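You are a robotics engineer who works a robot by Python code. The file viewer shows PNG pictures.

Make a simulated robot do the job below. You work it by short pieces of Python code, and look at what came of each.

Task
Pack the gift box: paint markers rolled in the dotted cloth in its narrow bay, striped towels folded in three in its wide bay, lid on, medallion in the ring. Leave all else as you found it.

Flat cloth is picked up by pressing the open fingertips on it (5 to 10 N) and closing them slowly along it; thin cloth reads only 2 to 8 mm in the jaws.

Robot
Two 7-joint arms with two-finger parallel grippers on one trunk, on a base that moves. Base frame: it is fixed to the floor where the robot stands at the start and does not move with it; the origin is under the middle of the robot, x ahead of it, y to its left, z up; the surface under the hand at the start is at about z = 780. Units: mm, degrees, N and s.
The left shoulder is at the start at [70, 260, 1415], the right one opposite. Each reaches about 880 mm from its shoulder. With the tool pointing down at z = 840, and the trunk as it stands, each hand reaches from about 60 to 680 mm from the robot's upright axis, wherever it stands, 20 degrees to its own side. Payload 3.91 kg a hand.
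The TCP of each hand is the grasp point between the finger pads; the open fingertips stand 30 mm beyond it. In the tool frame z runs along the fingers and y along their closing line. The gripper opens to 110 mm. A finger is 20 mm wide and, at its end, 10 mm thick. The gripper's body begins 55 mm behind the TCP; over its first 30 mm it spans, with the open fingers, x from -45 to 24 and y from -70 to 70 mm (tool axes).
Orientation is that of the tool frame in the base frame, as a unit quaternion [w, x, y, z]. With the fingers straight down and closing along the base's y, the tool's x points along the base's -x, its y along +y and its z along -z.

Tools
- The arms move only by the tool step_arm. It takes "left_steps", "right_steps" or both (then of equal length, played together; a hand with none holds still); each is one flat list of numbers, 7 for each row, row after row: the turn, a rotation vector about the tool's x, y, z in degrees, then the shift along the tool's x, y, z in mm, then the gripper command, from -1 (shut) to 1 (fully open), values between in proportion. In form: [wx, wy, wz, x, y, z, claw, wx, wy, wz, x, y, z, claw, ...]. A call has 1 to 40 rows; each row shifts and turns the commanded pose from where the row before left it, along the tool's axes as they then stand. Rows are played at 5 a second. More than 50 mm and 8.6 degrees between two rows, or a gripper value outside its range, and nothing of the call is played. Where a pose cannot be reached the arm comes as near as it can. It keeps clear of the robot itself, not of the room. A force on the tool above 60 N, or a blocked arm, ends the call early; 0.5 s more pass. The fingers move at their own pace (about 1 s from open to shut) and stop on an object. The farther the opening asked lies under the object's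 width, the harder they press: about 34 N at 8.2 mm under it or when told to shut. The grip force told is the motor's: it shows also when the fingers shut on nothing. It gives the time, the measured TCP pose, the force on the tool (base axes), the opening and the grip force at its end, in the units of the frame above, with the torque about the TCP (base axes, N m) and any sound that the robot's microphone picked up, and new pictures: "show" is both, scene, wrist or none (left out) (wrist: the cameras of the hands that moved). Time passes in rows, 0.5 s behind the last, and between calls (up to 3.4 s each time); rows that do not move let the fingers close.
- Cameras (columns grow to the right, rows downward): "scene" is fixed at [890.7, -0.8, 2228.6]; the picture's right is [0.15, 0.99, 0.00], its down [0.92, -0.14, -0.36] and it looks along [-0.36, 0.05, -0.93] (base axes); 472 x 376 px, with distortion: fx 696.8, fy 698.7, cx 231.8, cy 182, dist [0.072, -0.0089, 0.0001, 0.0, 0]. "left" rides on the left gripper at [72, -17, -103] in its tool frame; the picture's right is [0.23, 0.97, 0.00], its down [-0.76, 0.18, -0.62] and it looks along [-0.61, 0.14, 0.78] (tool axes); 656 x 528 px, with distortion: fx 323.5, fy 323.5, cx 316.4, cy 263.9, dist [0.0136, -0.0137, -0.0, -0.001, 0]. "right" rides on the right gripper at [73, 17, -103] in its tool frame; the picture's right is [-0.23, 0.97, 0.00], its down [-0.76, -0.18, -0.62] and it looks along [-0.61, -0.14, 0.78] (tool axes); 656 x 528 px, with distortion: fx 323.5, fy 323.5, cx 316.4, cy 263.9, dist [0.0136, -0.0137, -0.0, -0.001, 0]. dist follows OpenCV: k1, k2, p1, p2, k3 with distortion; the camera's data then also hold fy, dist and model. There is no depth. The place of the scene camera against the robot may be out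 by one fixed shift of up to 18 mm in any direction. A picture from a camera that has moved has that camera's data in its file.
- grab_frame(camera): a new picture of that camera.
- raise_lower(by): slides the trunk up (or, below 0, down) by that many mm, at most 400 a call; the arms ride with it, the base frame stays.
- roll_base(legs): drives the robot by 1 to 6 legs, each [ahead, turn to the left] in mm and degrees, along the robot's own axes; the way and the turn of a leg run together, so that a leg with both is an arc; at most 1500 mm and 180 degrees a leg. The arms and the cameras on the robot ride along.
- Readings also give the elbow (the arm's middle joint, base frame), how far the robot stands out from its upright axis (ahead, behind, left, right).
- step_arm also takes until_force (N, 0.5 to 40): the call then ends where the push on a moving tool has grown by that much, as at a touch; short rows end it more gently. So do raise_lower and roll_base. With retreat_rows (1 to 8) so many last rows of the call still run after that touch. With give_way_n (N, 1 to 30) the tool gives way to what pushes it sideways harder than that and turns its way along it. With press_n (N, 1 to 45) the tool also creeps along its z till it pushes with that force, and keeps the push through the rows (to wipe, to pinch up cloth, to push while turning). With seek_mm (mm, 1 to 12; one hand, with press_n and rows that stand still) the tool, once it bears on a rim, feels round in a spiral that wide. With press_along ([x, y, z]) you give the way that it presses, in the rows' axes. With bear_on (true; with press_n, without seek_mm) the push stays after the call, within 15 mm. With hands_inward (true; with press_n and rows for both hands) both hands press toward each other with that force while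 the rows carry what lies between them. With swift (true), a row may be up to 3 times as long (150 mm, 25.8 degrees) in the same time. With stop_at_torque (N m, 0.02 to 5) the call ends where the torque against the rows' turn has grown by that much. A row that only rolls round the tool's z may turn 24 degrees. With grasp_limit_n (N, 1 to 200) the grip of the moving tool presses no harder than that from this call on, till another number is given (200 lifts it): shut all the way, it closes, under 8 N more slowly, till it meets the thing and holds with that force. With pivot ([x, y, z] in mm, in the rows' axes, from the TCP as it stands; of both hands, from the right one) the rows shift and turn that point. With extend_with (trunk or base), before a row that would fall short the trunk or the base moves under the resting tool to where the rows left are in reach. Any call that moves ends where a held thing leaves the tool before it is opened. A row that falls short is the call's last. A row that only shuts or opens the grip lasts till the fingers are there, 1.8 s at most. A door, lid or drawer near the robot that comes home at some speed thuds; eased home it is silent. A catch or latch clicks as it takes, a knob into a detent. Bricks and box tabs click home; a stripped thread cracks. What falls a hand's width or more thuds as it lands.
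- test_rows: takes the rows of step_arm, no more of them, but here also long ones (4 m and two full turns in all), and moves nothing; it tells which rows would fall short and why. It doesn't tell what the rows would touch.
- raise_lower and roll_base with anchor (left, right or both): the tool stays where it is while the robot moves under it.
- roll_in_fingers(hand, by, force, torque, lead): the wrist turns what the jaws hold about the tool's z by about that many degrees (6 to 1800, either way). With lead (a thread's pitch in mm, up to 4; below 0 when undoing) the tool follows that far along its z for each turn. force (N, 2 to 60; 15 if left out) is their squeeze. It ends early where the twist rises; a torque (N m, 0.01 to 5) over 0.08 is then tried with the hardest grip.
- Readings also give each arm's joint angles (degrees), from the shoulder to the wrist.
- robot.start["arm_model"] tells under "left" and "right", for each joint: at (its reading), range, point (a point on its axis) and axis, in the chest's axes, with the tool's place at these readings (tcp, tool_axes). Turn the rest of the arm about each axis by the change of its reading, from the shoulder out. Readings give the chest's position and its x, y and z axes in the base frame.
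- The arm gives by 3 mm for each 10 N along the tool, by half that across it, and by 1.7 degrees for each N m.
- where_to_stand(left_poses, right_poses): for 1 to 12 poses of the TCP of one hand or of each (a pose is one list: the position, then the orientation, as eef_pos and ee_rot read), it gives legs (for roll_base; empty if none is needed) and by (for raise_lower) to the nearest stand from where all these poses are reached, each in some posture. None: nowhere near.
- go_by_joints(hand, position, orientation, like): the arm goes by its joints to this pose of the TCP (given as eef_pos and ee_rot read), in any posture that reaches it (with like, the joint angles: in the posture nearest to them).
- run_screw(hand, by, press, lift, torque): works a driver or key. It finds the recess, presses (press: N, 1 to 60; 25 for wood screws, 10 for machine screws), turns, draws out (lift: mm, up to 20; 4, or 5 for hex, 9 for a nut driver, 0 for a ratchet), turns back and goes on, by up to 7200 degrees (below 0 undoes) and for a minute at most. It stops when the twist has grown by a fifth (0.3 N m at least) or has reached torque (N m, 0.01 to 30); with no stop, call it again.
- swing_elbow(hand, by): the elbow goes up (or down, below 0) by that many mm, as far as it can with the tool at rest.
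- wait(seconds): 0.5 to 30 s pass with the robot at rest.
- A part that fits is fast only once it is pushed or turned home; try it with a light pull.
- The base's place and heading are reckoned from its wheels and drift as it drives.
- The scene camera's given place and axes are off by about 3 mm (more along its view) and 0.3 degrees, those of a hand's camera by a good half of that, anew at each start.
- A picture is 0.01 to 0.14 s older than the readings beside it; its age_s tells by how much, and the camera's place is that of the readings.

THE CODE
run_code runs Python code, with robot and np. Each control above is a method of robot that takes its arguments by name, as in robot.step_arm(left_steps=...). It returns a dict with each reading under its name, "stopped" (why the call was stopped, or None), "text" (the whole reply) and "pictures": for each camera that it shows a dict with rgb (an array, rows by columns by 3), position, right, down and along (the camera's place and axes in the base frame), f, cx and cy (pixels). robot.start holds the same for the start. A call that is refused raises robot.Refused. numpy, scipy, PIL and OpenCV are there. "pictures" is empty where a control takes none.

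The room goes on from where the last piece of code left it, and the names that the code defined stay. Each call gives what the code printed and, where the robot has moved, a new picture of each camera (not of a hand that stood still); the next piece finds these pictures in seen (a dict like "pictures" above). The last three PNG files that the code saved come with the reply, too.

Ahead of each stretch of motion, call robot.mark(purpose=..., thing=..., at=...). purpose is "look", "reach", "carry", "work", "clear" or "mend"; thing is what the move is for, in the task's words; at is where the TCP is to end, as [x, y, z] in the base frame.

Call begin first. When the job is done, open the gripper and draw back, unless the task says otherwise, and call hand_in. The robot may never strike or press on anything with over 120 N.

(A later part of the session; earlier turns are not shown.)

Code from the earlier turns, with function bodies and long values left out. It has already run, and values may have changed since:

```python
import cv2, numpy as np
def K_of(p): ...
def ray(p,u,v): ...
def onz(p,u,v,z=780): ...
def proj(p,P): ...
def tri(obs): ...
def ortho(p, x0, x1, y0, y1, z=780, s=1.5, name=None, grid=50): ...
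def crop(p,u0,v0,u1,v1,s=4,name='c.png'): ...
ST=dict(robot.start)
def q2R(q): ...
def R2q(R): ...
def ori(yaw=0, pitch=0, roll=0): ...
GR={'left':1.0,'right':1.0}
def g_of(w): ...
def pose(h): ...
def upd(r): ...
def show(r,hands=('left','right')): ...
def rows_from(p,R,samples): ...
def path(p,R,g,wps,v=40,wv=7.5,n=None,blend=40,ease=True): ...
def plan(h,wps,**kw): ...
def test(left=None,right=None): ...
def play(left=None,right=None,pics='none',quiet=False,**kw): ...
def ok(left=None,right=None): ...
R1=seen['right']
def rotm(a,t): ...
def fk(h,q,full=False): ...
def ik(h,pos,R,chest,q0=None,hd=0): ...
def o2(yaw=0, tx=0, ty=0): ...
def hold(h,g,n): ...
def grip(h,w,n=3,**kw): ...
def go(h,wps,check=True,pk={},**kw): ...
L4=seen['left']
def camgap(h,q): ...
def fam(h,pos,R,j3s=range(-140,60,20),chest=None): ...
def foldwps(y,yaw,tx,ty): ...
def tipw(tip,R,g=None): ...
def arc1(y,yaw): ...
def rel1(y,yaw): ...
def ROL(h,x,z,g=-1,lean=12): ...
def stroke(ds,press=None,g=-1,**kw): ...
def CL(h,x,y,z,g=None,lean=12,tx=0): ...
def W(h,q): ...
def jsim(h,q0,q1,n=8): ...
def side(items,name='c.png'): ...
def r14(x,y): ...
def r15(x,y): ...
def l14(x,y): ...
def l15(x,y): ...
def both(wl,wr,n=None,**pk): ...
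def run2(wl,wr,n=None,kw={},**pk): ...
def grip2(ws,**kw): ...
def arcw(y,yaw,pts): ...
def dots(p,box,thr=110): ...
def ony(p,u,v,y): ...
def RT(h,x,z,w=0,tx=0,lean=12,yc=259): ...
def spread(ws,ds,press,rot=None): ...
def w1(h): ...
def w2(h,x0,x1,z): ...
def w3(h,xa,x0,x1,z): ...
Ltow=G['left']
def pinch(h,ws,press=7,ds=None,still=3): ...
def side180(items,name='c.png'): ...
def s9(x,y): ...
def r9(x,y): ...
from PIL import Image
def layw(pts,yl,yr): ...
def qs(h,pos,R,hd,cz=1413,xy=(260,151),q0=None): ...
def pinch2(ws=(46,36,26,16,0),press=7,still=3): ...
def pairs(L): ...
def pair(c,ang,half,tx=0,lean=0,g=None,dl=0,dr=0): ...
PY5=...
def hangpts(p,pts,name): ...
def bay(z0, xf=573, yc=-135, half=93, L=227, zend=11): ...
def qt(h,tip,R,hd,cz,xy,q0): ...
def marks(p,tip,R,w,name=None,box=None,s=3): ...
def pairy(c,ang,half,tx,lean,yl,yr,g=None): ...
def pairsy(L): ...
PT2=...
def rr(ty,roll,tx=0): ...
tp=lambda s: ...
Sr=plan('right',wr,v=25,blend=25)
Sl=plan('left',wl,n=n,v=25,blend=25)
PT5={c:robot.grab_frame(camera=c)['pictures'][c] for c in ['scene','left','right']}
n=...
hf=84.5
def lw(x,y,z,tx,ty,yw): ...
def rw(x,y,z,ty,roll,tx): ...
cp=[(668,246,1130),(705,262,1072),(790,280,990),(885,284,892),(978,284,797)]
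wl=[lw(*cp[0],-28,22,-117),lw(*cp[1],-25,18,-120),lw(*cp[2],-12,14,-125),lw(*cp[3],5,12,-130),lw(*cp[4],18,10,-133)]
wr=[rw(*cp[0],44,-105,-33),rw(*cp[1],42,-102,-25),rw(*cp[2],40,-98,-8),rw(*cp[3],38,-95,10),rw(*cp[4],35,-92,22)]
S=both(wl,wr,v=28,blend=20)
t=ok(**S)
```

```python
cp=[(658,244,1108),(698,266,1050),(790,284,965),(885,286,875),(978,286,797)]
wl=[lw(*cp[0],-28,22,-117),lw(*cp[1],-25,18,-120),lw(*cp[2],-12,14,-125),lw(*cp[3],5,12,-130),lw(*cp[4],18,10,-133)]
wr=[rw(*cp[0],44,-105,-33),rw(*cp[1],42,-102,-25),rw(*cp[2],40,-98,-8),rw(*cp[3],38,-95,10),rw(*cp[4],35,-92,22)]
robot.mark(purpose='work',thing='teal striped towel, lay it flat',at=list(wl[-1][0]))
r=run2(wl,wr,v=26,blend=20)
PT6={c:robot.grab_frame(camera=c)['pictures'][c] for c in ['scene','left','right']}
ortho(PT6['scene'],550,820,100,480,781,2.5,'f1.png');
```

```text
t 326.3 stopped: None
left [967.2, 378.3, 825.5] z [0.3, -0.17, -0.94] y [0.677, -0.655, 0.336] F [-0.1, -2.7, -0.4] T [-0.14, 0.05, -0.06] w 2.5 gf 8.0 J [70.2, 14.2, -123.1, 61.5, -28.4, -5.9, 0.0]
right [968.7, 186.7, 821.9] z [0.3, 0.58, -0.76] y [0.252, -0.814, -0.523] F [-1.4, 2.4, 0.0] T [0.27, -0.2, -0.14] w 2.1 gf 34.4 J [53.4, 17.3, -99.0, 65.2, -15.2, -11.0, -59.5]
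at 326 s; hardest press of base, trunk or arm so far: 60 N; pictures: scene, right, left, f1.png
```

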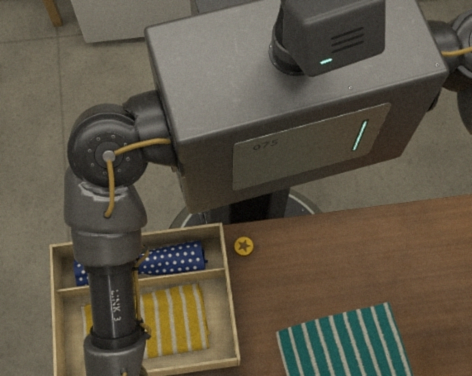

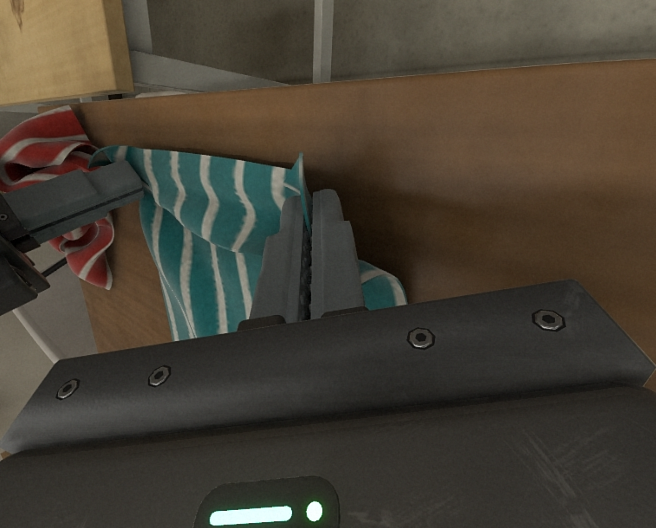

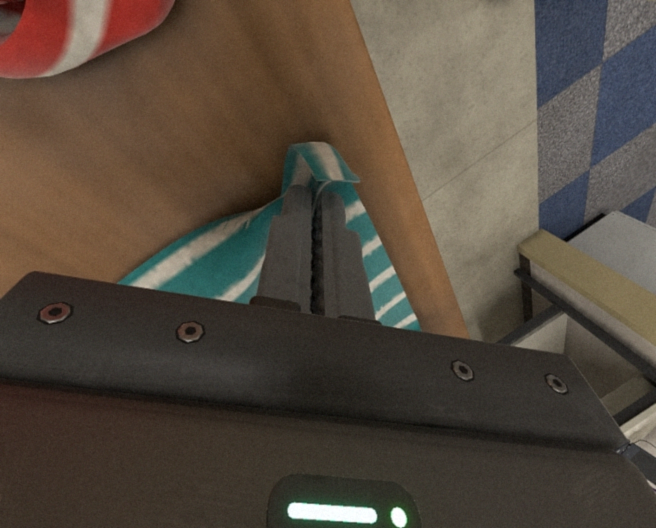

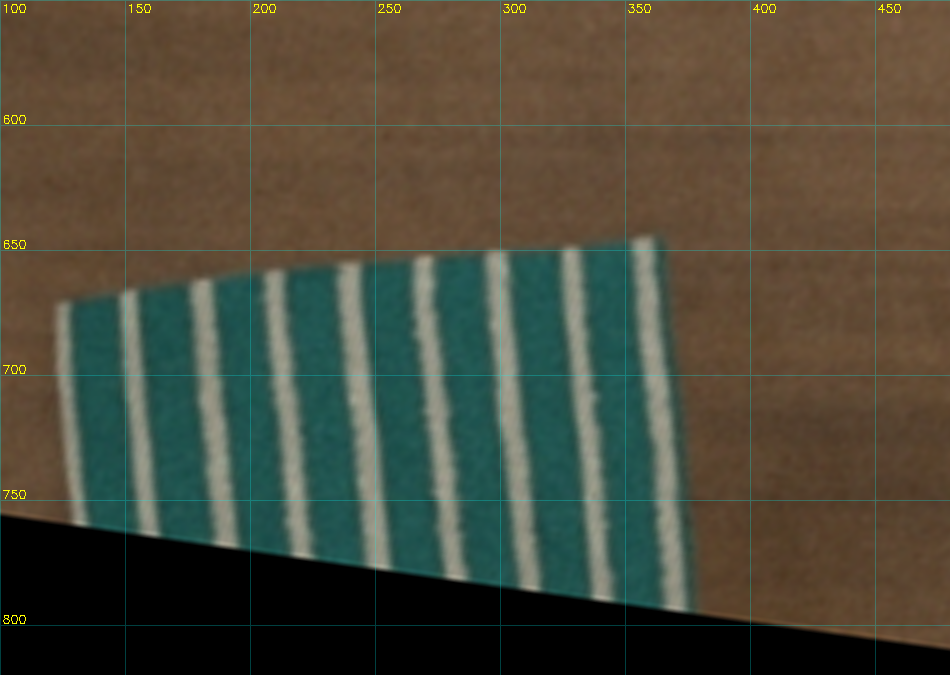

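```python
pl_,Rl_=pose('left');pr_,Rr_=pose('right')
cT=np.array([777,261,0.]);angT=96.2;hfT=95
wa=pair(cT+[25,0,868],angT,hfT,0,0,g_of(56))
Sl=[(pl_,Rl_,g_of(18)),(pl_+[0,3,3],Rl_,g_of(36))];Sr=[(pr_+[0,-1,2],Rr_,g_of(16)),(pr_+[0,-3,6],Rr_,g_of(32))]
Sl+=path(*Sl[-1],[(pl_-45*Rl_.apply([0,0,1]),Rl_,g_of(48)),tipw([900,368,880],o2(-110,8,-4),g_of(56)),wa[0]],v=30,n=15)
Sr+=path(*Sr[-1],[(pr_-50*Rr_.apply([0,0,1]),Rr_,g_of(44)),tipw([895,168,885],o2(140,10,15),g_of(56)),wa[1]],v=30,n=15)
m=np.array(rows_from(pr_,Rr_,Sr)).reshape(-1,7);print(np.linalg.norm(m[:,:3],axis=1).max())
t=ok(Sl,Sr);print(t)
if 'every row' in t:
    robot.mark(purpose='reach',thing='teal striped towel, third line',at=list(pair(cT+[0,0,781],angT,hfT)[0][0]))
    r=play(Sl,Sr)
    PT7={c:robot.grab_frame(camera=c)['pictures'][c] for c in ['scene','left','right']}
    a=ortho(PT7['right'],620,1040,90,420,782,2);b=ortho(PT7['left'],620,1040,90,420,782,2)
    Image.fromarray(np.hstack([a,b])).save('f2.png')
```

```text
8.17711808911295
every row is in reach
t 330.3 stopped: None
left [792.9, 355.6, 897.5] z [-0.0, -0.0, -1.0] y [0.993, 0.116, -0.002] F [0.3, -0.1, -0.3] T [0.02, 0.03, 0.01] w 55.7 gf 0.1 J [73.7, 20.3, -111.4, 99.1, -65.2, -19.2, 75.5]
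right [812.0, 165.2, 895.5] z [0.0, -0.01, -1.0] y [-0.995, -0.099, -0.002] F [0.0, -0.3, 0.2] T [0.05, 0.0, 0.0] w 55.4 gf 0.1 J [68.6, 4.7, -104.0, 88.4, -74.1, -21.1, 86.4]
at 330 s; hardest press of base, trunk or arm so far: 60 N; pictures: scene, right, left, f2.png
```

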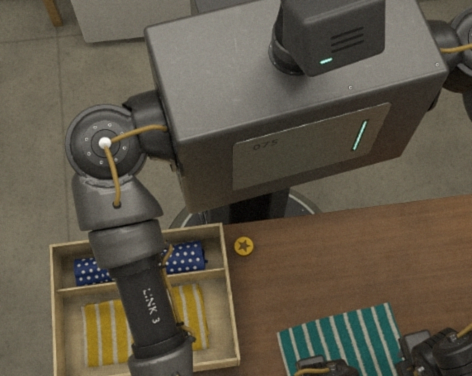

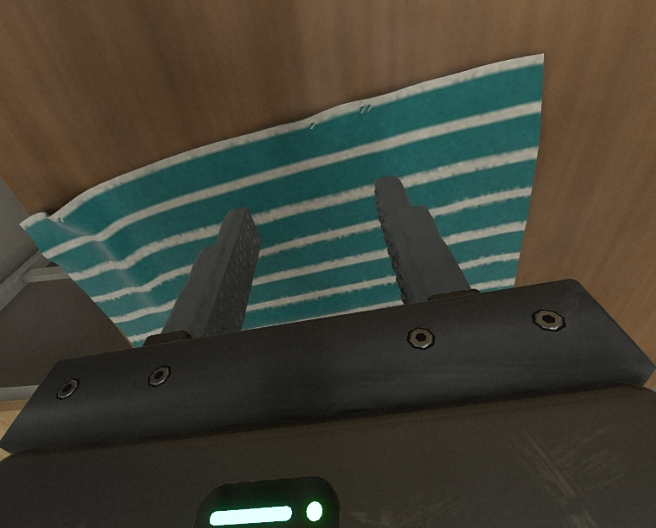

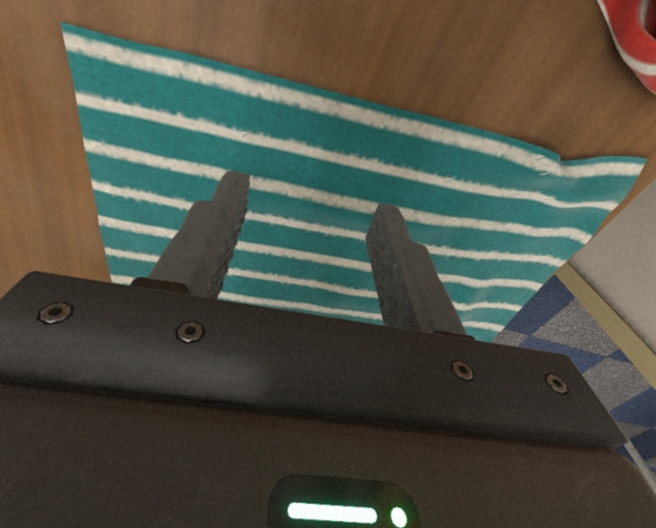

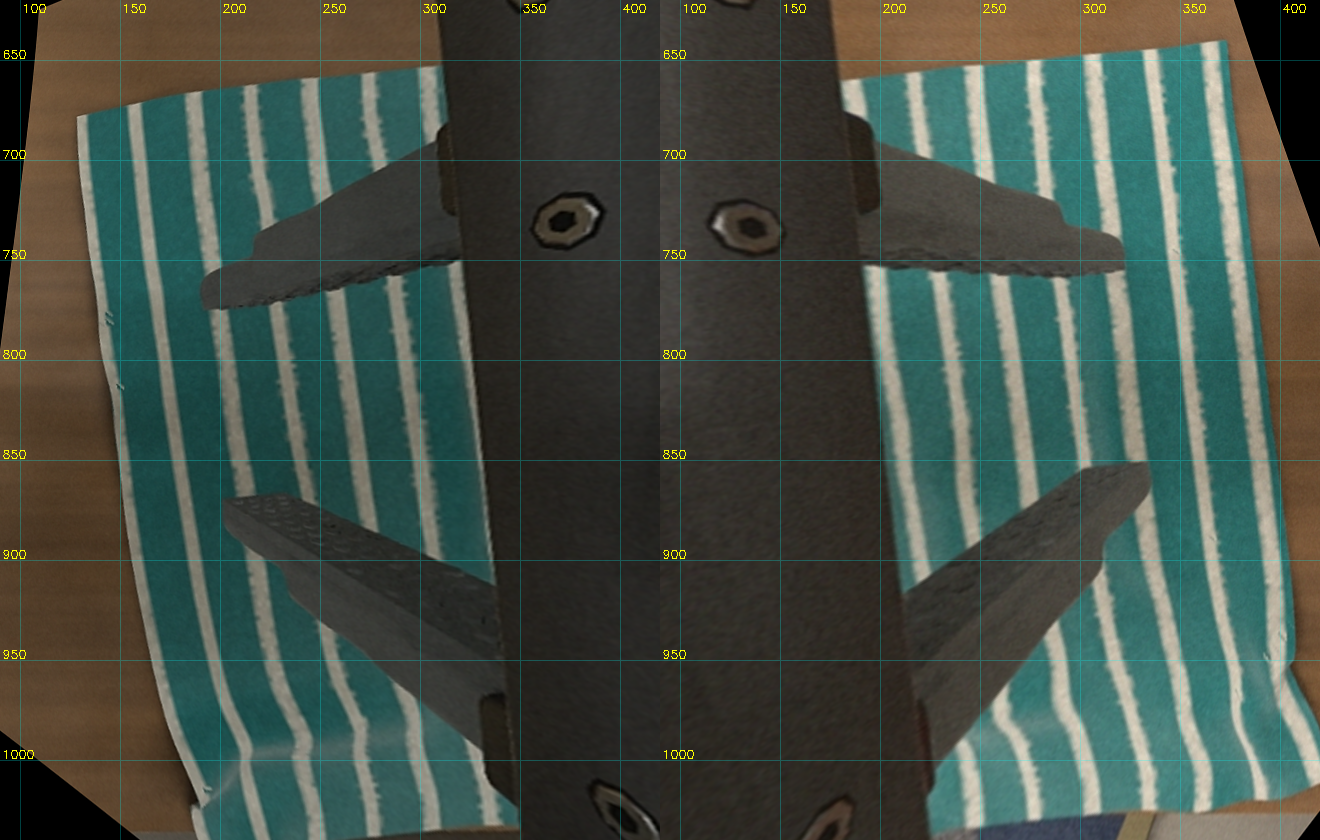

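```python
cT=np.array([779.5,263.5,0.]);angT=97.8;hfT=95.5
wl,wr=pairs([(cT+[3,0,810],angT,hfT),(cT+[0,0,783.5],angT,hfT)])
r=run2(wl,wr,v=25)
robot.mark(purpose='work',thing='teal striped towel, pinch the third line',at=list(wl[-1][0]))
if r['stopped'] is None: r=pinch2(ws=(44,32,20,0),press=7,still=3)
print([k for k in r if 'reach' in k])
```

```text
t 331.8 stopped: None
left [766.2, 358.4, 813.1] z [-0.0, 0.01, -1.0] y [0.991, 0.134, 0.0] F [0.5, 0.1, 0.0] T [0.0, 0.07, 0.01] w 55.7 gf 0.0 J [64.6, 18.9, -115.5, 90.6, -56.3, -24.4, 68.9]
right [792.7, 169.6, 813.7] z [-0.01, -0.0, -1.0] y [-0.991, -0.137, 0.006] F [-0.3, 0.8, 0.2] T [-0.09, -0.06, -0.01] w 55.4 gf 0.2 J [61.5, 2.0, -110.4, 77.7, -63.0, -23.1, 76.0]
t 339.4 stopped: None
left [767.1, 358.5, 811.5] z [0.01, 0.01, -1.0] y [0.991, 0.131, 0.008] F [1.8, 0.4, 7.0] T [0.05, 0.07, 0.0] w 2.5 gf 13.3 J [64.3, 18.9, -115.3, 90.2, -56.0, -24.8, 68.4]
right [791.9, 169.5, 812.0] z [-0.0, 0.01, -1.0] y [-0.991, -0.137, 0.002] F [0.1, 0.3, 8.2] T [-0.03, -0.07, 0.01] w 2.8 gf 15.9 J [61.0, 2.3, -110.2, 77.7, -62.5, -23.6, 75.4]
left_mean force [1.23, 0.4, 6.67]
right_mean force [0.05, 0.17, 6.79]
[]
at 339 s; hardest press of base, trunk or arm so far: 60 N; pictures: scene, right, left
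```

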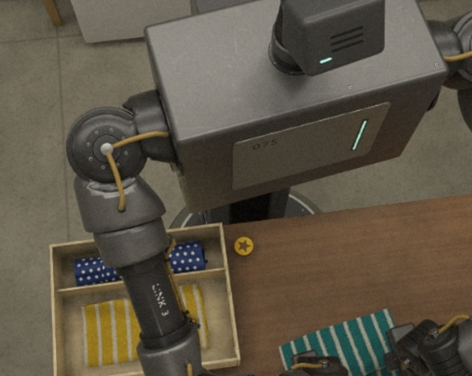

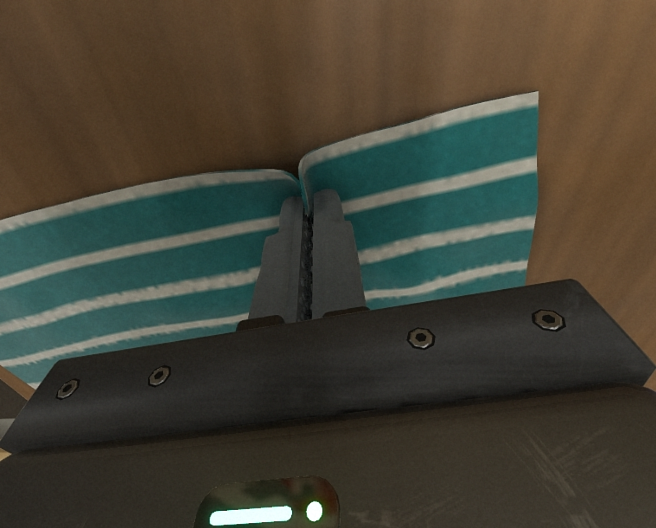

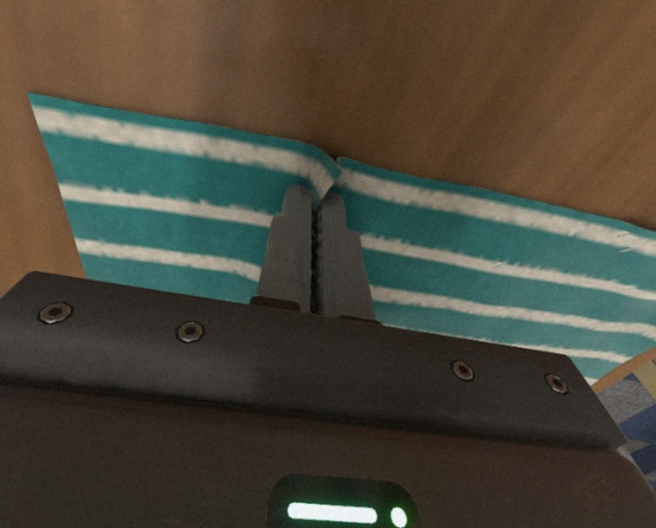

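```python
wl,wr=pairs([([786,264,845],98,96),([815,250,1000],104,96.5),([808,160,1122],133,96.5,0,0,None,-3,0)])
S=both(wl,wr,v=30);t=ok(**S);print(len(S['left']),t)
if 'every row' in t:
    robot.mark(purpose='carry',thing='teal striped towel to the wide bay',at=[590,-40,1152])
    r=play(**S)
    if r['stopped'] is None:
        PT8={c:robot.grab_frame(camera=c)['pictures'][c] for c in ['left','right']}
        print([onz(PT8['left'],330,60,890).round()])
```

```text
15 every row is in reach
t 342.9 stopped: None
left [744.0, 231.9, 1149.4] z [-0.0, -0.0, -1.0] y [0.764, 0.645, -0.002] F [0.3, -0.1, -0.6] T [-0.01, 0.01, -0.01] w 2.5 gf 12.8 J [109.3, 3.2, -103.5, 124.6, -69.0, 9.0, 152.3]
right [874.3, 90.6, 1150.5] z [0.0, -0.0, -1.0] y [-0.729, -0.685, 0.0] F [-0.2, 0.4, 0.3] T [-0.02, -0.01, -0.02] w 2.8 gf 16.1 J [110.9, 16.4, -112.7, 111.4, -67.7, 12.6, 58.9]
[array([724., 264., 890.])]
at 344 s; hardest press of base, trunk or arm so far: 60 N; pictures: scene, right, left
```

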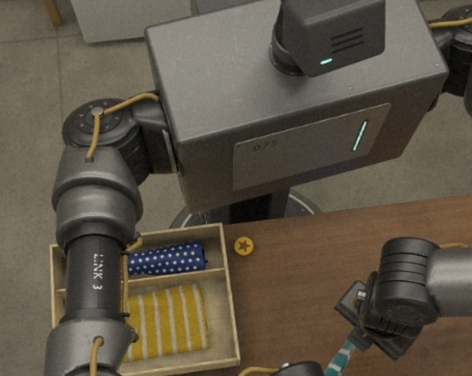

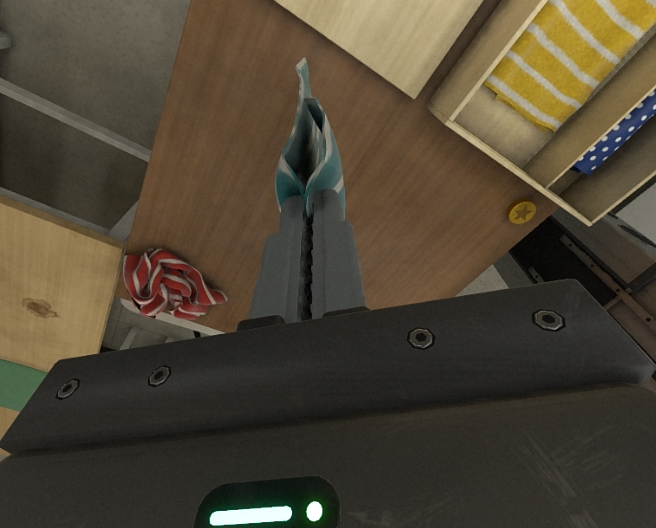

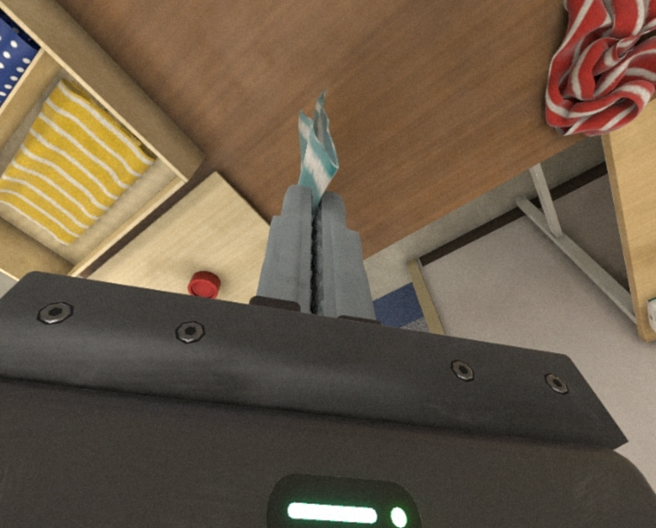

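```python
PT8={c:robot.grab_frame(camera=c)['pictures'][c] for c in ['left','right']}
r=upd(robot.roll_base(legs=[[-100,-43.5]]));show(r);print(r['robot x, y, heading'])
PT9={c:robot.grab_frame(camera=c)['pictures'][c] for c in ['scene','left','right']}
```

```text
t 348.0 stopped: None
left [614.1, -20.0, 1149.1] z [-0.0, -0.0, -1.0] y [0.998, -0.068, -0.004] F [0.3, -0.6, -0.4] T [0.05, 0.04, 0.03] w 2.3 gf 12.5 J [109.1, 3.4, -103.5, 124.7, -68.9, 8.9, 152.2]
right [609.6, -212.3, 1149.9] z [-0.0, -0.01, -1.0] y [-1.0, 0.014, -0.0] F [0.0, 0.3, 0.4] T [0.0, -0.02, 0.01] w 2.8 gf 16.1 J [110.8, 16.4, -112.7, 111.4, -67.7, 12.6, 58.9]
[292.1, 161.6, -35.2]
at 350 s; hardest press of base, trunk or arm so far: 60 N; pictures: scene, right, left
```

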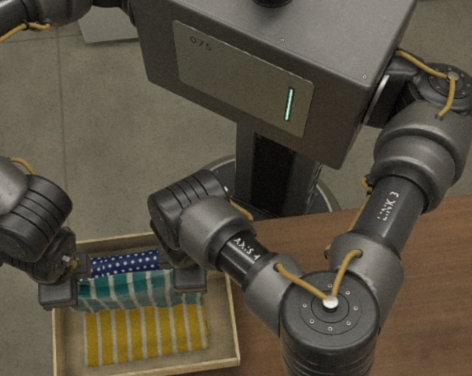

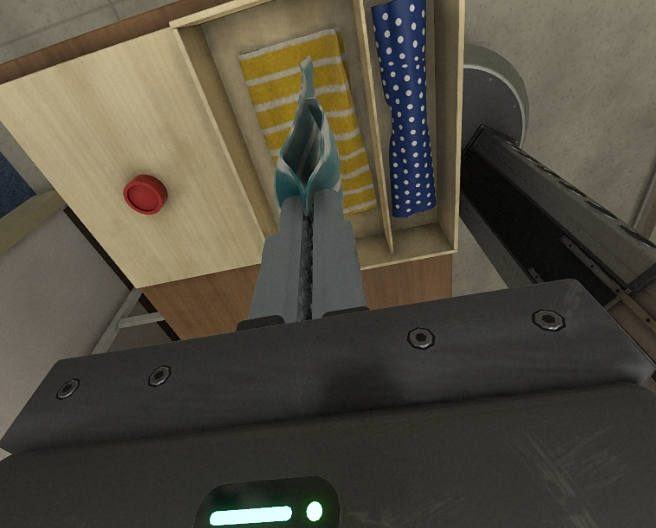

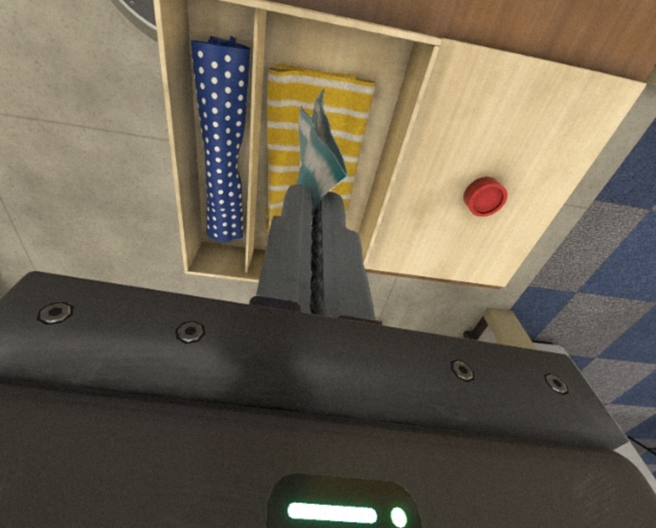

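```python
PT9={c:robot.grab_frame(camera=c)['pictures'][c] for c in ['scene','left','right']}
pl,pr,ps=PT9['left'],PT9['right'],PT9['scene']
print('yellow R',[onz(pr,*uv,795).round(1) for uv in[(238,56),(335,30),(377,204)]],'L',[onz(pl,*uv,795).round(1) for uv in[(269,69),(376,83)]])
print('box',onz(pl,441,40,869).round(1),onz(pl,184,273,869).round(1),onz(pr,169,22,869).round(1),onz(pr,458,252,869).round(1))
print('knob',tri([(pl,487,199),(pr,143,197)]))
side([(ps,60,250,230,330,6),(pr,270,40,350,220,4),(pl,280,70,360,220,4)],'f1.png')
```

```text
yellow R [array([ 693. , -262.1,  795. ]), array([ 575.3, -258.9,  795. ]), array([557.2, -25.8, 795. ])] L [array([552.8, -15.5, 795. ]), array([685.4,  -8.9, 795. ])]
box [724.2  47.3 869. ] [ 450.3 -298.4  869. ] [ 729.5 -307.1  869. ] [457.3  39.9 869. ]
knob (array([ 893.7, -130.3,  808.4]), array([3.5, 3.5]))
at 350 s; hardest press of base, trunk or arm so far: 60 N; pictures: f1.png
```

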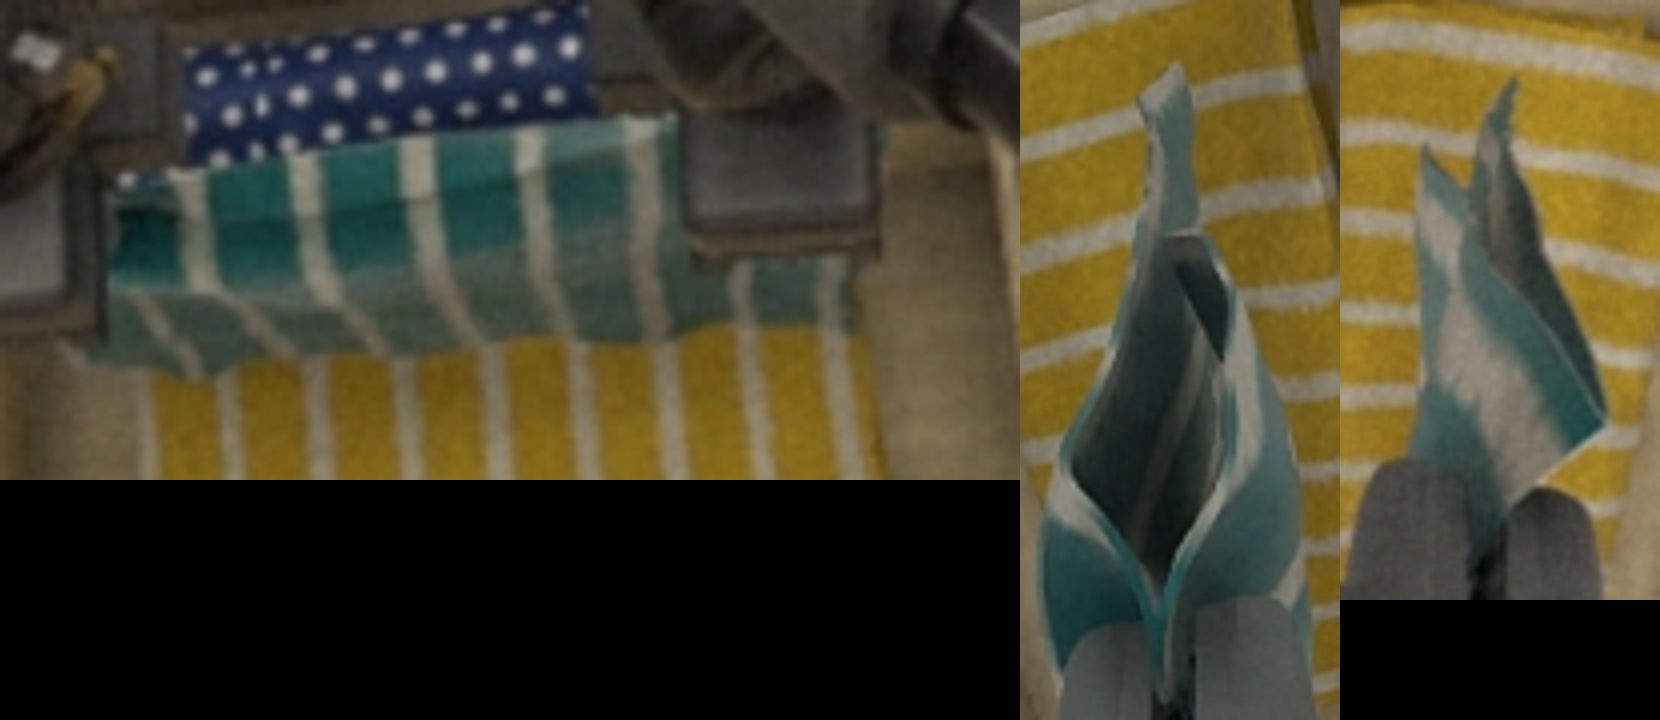

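```python
A,_=tri([(ps,202,304.7),(pl,323.3,89.5)]);B,_=tri([(ps,70.8,307.5),(pr,309.3,55.8)]);print(A,B,_)
print(onz(pl,323.3,89.5,895),onz(pr,309.3,55.8,895))
yc=-131;hf=96.5;z0=797;Lh=222
L1=[([566,yc,z0+Lh+45],90,hf,0),([561,yc,z0+Lh+2],90,hf,0),([596,yc,z0+Lh-18],90,hf,-4),([652,yc,z0+Lh-68],90,hf,-6),([704,yc,z0+Lh-115],90,hf,0)]
wl,wr=pairs(L1);S=both(wl,wr,v=20,blend=12);print(len(S['left']),ok(**S))
```

```text
[616.5 -15.4 876.4] [ 601.9 -255.2  957.9] [2.4 2.4]
[617.6  -9.1 895. ] [ 606.2 -251.   895. ]
17 every row is in reach
at 350 s; hardest press of base, trunk or arm so far: 60 N; pictures: scene
```

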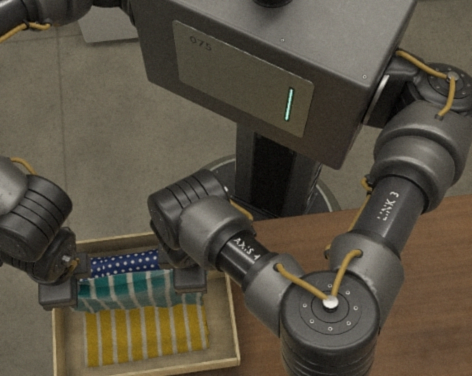

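```python
yc=-129
L1=[([566,yc,z0+Lh+45],90,hf,0),([561,yc,z0+Lh+2],90,hf,0),([596,yc,z0+Lh-18],90,hf,-4),([652,yc,z0+Lh-68],90,hf,-6),([704,yc,z0+Lh-115],90,hf,0)]
wl,wr=pairs(L1)
robot.mark(purpose='work',thing='teal striped towel, fold in three in the wide bay',at=list(wl[-1][0]))
r=run2(wl,wr,v=20,blend=12)
PT10={c:robot.grab_frame(camera=c)['pictures'][c] for c in ['scene','left','right']}
a=ortho(PT10['right'],530,740,-320,-60,798,2.5);b=ortho(PT10['left'],530,740,-200,60,798,2.5)
Image.fromarray(np.hstack([a,b])).save('f2.png')
```

```text
t 353.6 stopped: None
left [703.6, -32.6, 933.9] z [-0.0, -0.0, -1.0] y [1.0, -0.0, -0.004] F [0.4, -0.2, -0.1] T [-0.02, 0.06, 0.01] w 2.3 gf 12.5 J [85.9, 6.0, -123.3, 97.4, -56.8, -8.1, 125.6]
right [703.7, -225.8, 933.9] z [-0.01, 0.0, -1.0] y [-1.0, -0.0, 0.006] F [0.1, 0.3, 0.2] T [-0.01, 0.01, 0.02] w 2.8 gf 15.7 J [85.3, 1.3, -124.3, 69.1, -56.0, 7.4, 36.0]
at 354 s; hardest press of base, trunk or arm so far: 60 N; pictures: scene, right, left, f2.png
```

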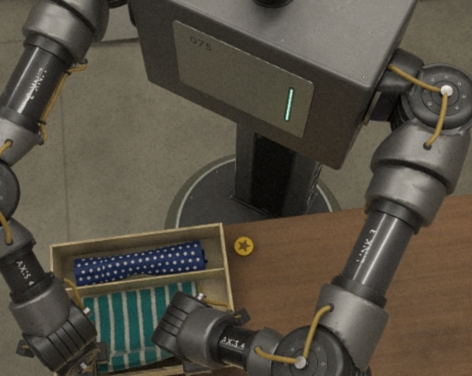

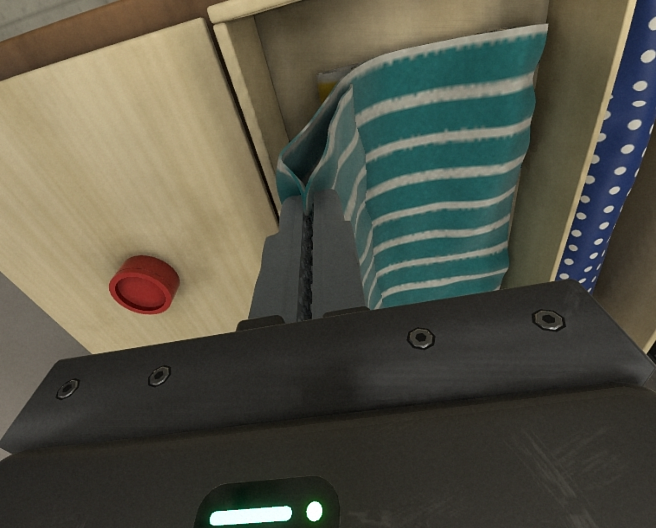

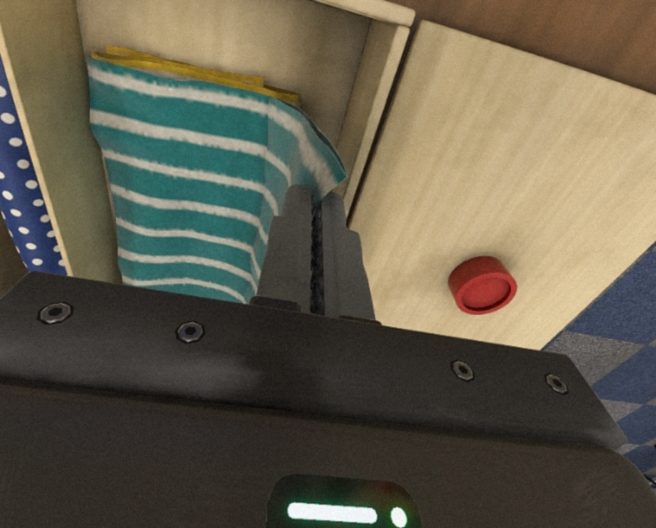

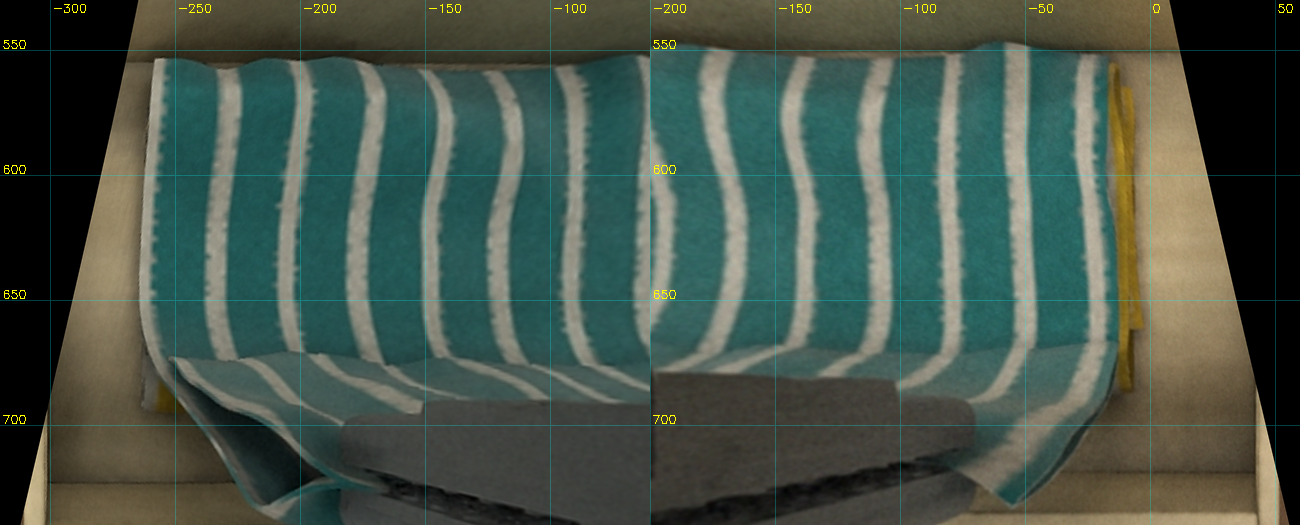

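```python
ycb=-133
L2=[([687,yc,890],90,hf,3),([658,-130,888],90,hf,8),([628,-131,876],90,hf,10),([604,-132,854],90,hf,8),([589,ycb,828],90,hf,5),([585,ycb,811],90,hf,3)]
wl,wr=pairs(L2)
r=run2(wl,wr,v=18,blend=10)
```

```text
t 356.5 stopped: None
left [583.8, -36.2, 841.1] z [0.06, 0.0, -1.0] y [0.998, 0.003, 0.055] F [-0.1, -0.4, -0.3] T [0.02, -0.01, 0.02] w 2.3 gf 12.3 J [67.8, -6.3, -121.6, 89.9, -63.4, -24.2, 133.3]
right [584.0, -228.9, 840.7] z [0.06, -0.01, -1.0] y [-0.998, -0.0, -0.057] F [0.2, 0.5, 0.2] T [-0.04, 0.01, 0.01] w 2.8 gf 16.1 J [74.6, 15.2, -125.7, 88.0, -47.2, -15.8, 36.6]
at 357 s; hardest press of base, trunk or arm so far: 60 N; pictures: scene, right, left
```

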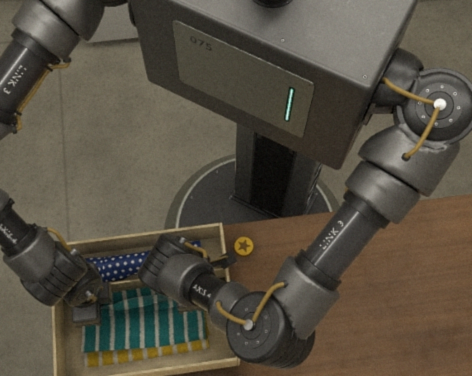

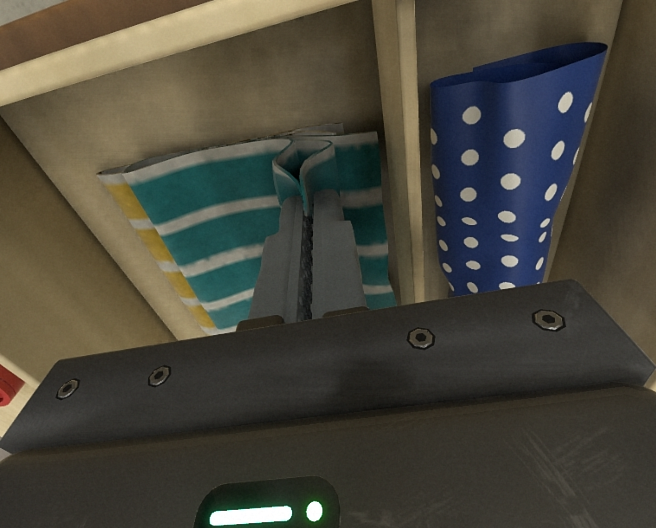

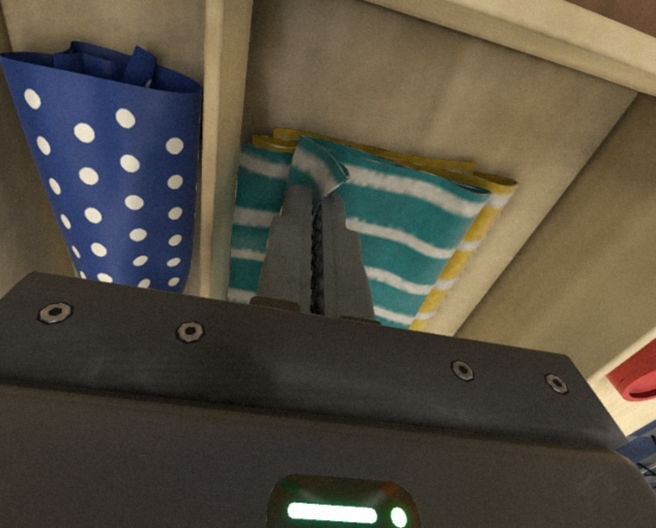

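```python
p1=robot.grab_frame(camera='right')['pictures']['right'];p2=robot.grab_frame(camera='left')['pictures']['left']
a=cv2.resize(p1['rgb'][110:230,90:400],None,fx=5,fy=5,interpolation=cv2.INTER_CUBIC);b=cv2.resize(p2['rgb'][115:235,220:530],None,fx=5,fy=5,interpolation=cv2.INTER_CUBIC)
Image.fromarray(np.clip(np.vstack([a,b])*1.5,0,255).astype(np.uint8)).save('f1.png')
```

```text
at 357 s; hardest press of base, trunk or arm so far: 60 N; pictures: f1.png
```

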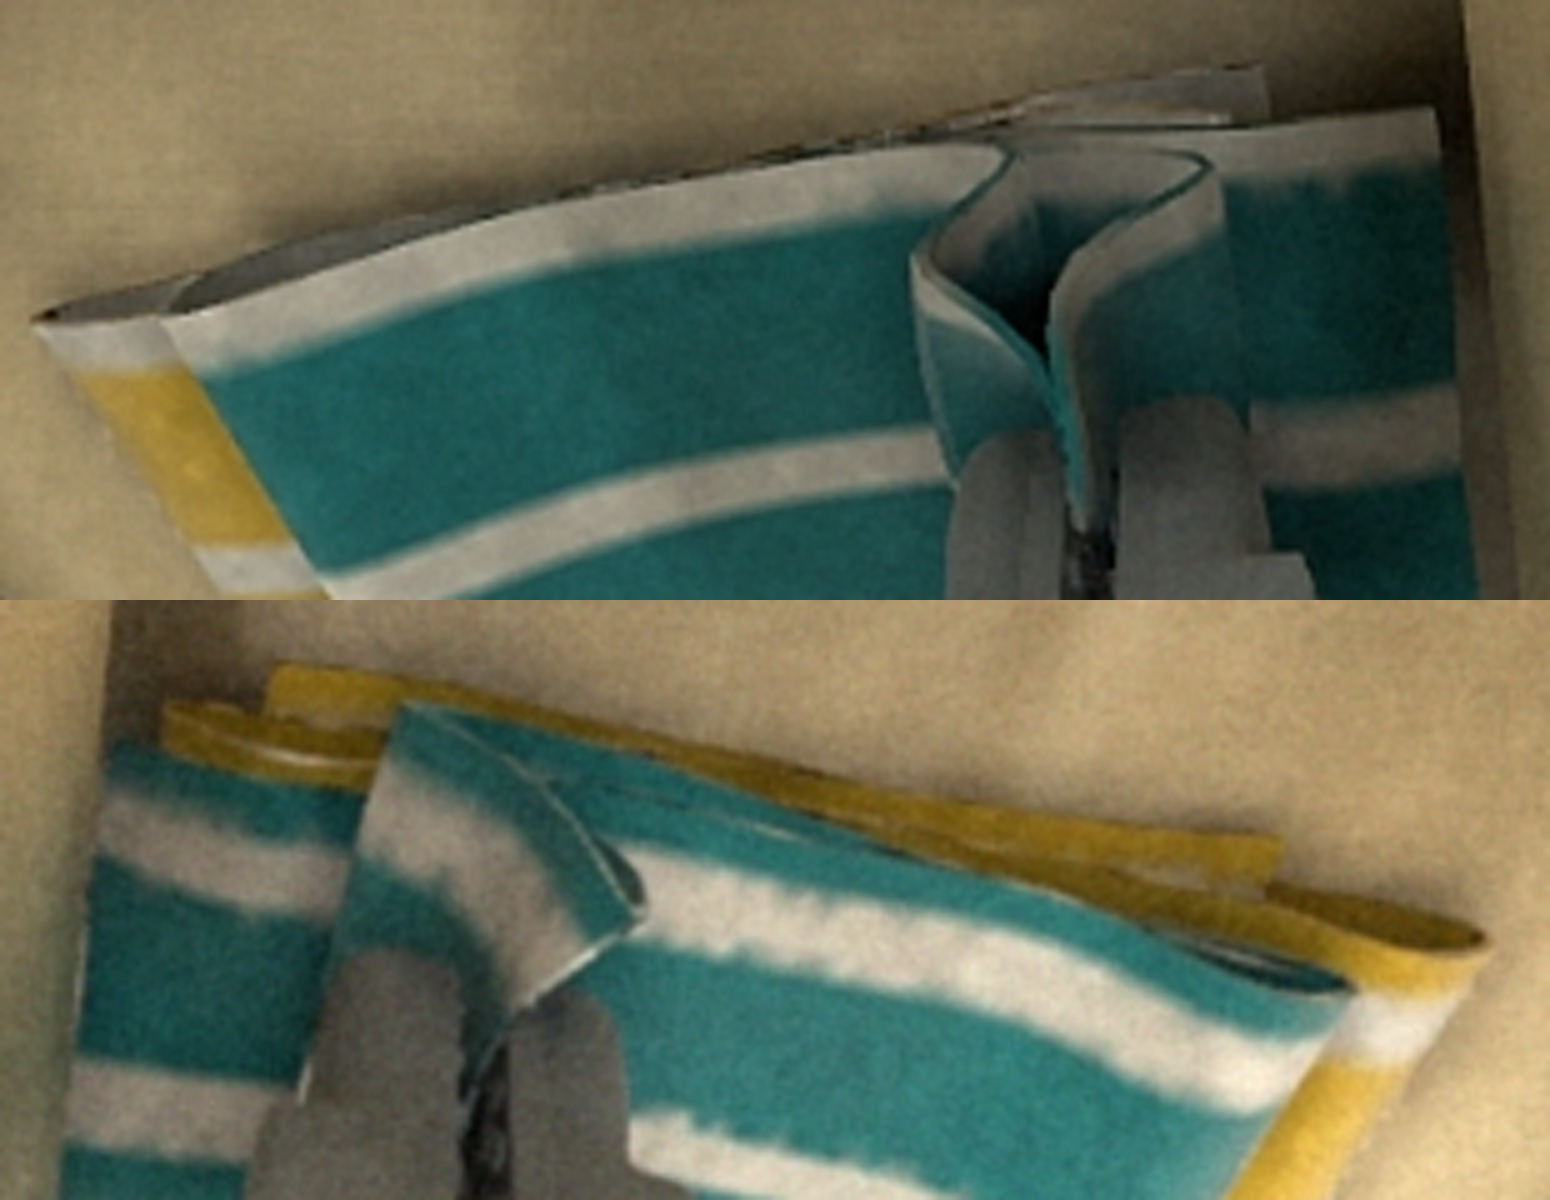

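```python
robot.mark(purpose='clear',thing='teal striped towel',at=[600,-36,960])
w0=pair([583,ycb,811],90,hf,2,0,g_of(18))
wl,wr=pairs([([581,ycb,826],90,hf,0,0,g_of(18)),([573,ycb,843],90,hf,-2,0,g_of(18)),([578,ycb,875],90,hf,0,0,g_of(24)),([600,ycb,930],90,hf,0,0,g_of(56))])
Sl=plan('left',[w0[0]],n=2,ease=False);Sr=plan('right',[w0[1]],n=2,ease=False)
Sl+=[Sl[-1]];Sr+=[Sr[-1]]
Sl+=path(*Sl[-1],wl,n=10,blend=6);Sr+=path(*Sr[-1],wr,n=10,blend=6)
print(ok(Sl,Sr));r=play(Sl,Sr)
PT11={c:robot.grab_frame(camera=c)['pictures'][c] for c in ['scene','left','right']}
```

```text
every row is in reach
t 359.8 stopped: None
left [599.9, -36.8, 960.4] z [-0.0, -0.0, -1.0] y [1.0, -0.006, 0.0] F [-0.1, -0.1, -0.4] T [0.02, -0.02, 0.0] w 56.4 gf 0.1 J [81.0, -1.3, -111.9, 107.2, -71.6, -15.0, 142.9]
right [599.3, -230.7, 960.2] z [0.0, 0.0, -1.0] y [-1.0, 0.003, -0.004] F [-0.4, -0.1, 0.0] T [0.02, -0.07, -0.01] w 56.8 gf 0.0 J [88.2, 16.4, -120.3, 99.5, -59.6, -6.6, 46.4]
at 360 s; hardest press of base, trunk or arm so far: 60 N; pictures: scene, right, left
```

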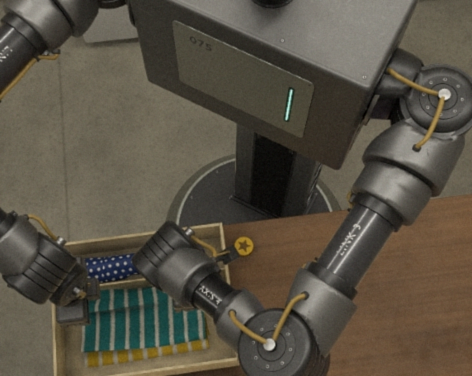

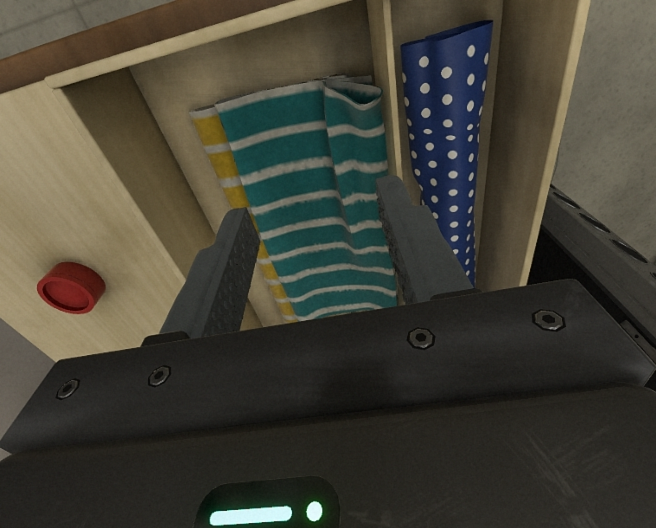

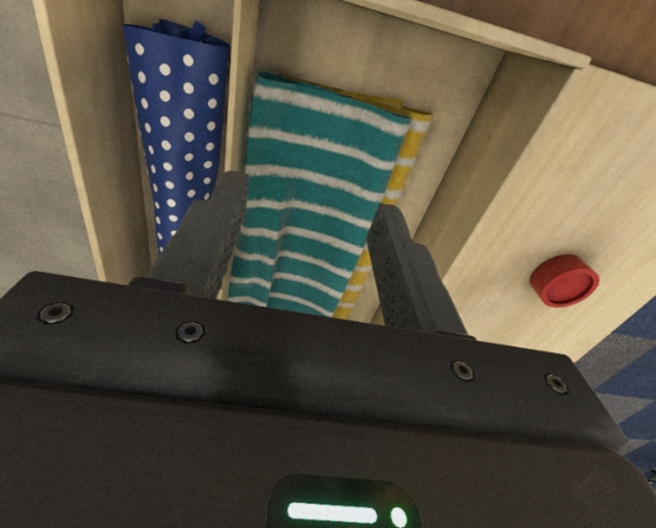

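```python
a=cv2.resize(PT11['right']['rgb'][60:200,180:410],None,fx=6,fy=6,interpolation=cv2.INTER_CUBIC)
Image.fromarray(np.clip(a*1.5,0,255).astype(np.uint8)).save('f1.png')
cands={'PY5r':PY5['right'],'PY5l':PY5['left'],'PT2r':PT2['right'],'PT8l':PT8['left'],'PT8r':PT8['right'],'L4':L4,'Ltow':Ltow,'R1':R1}
ims=[]
for k,p in cands.items():
    im=ortho(p,810,1060,420,660,795,1.9);cv2.putText(im,k,(150,30),0,0.7,(255,255,255),2);ims.append(im)
Image.fromarray(np.vstack([np.hstack(ims[:4]),np.hstack(ims[4:])])).save('f2.png')
```

```text
at 360 s; hardest press of base, trunk or arm so far: 60 N; pictures: f1.png, f2.png
```

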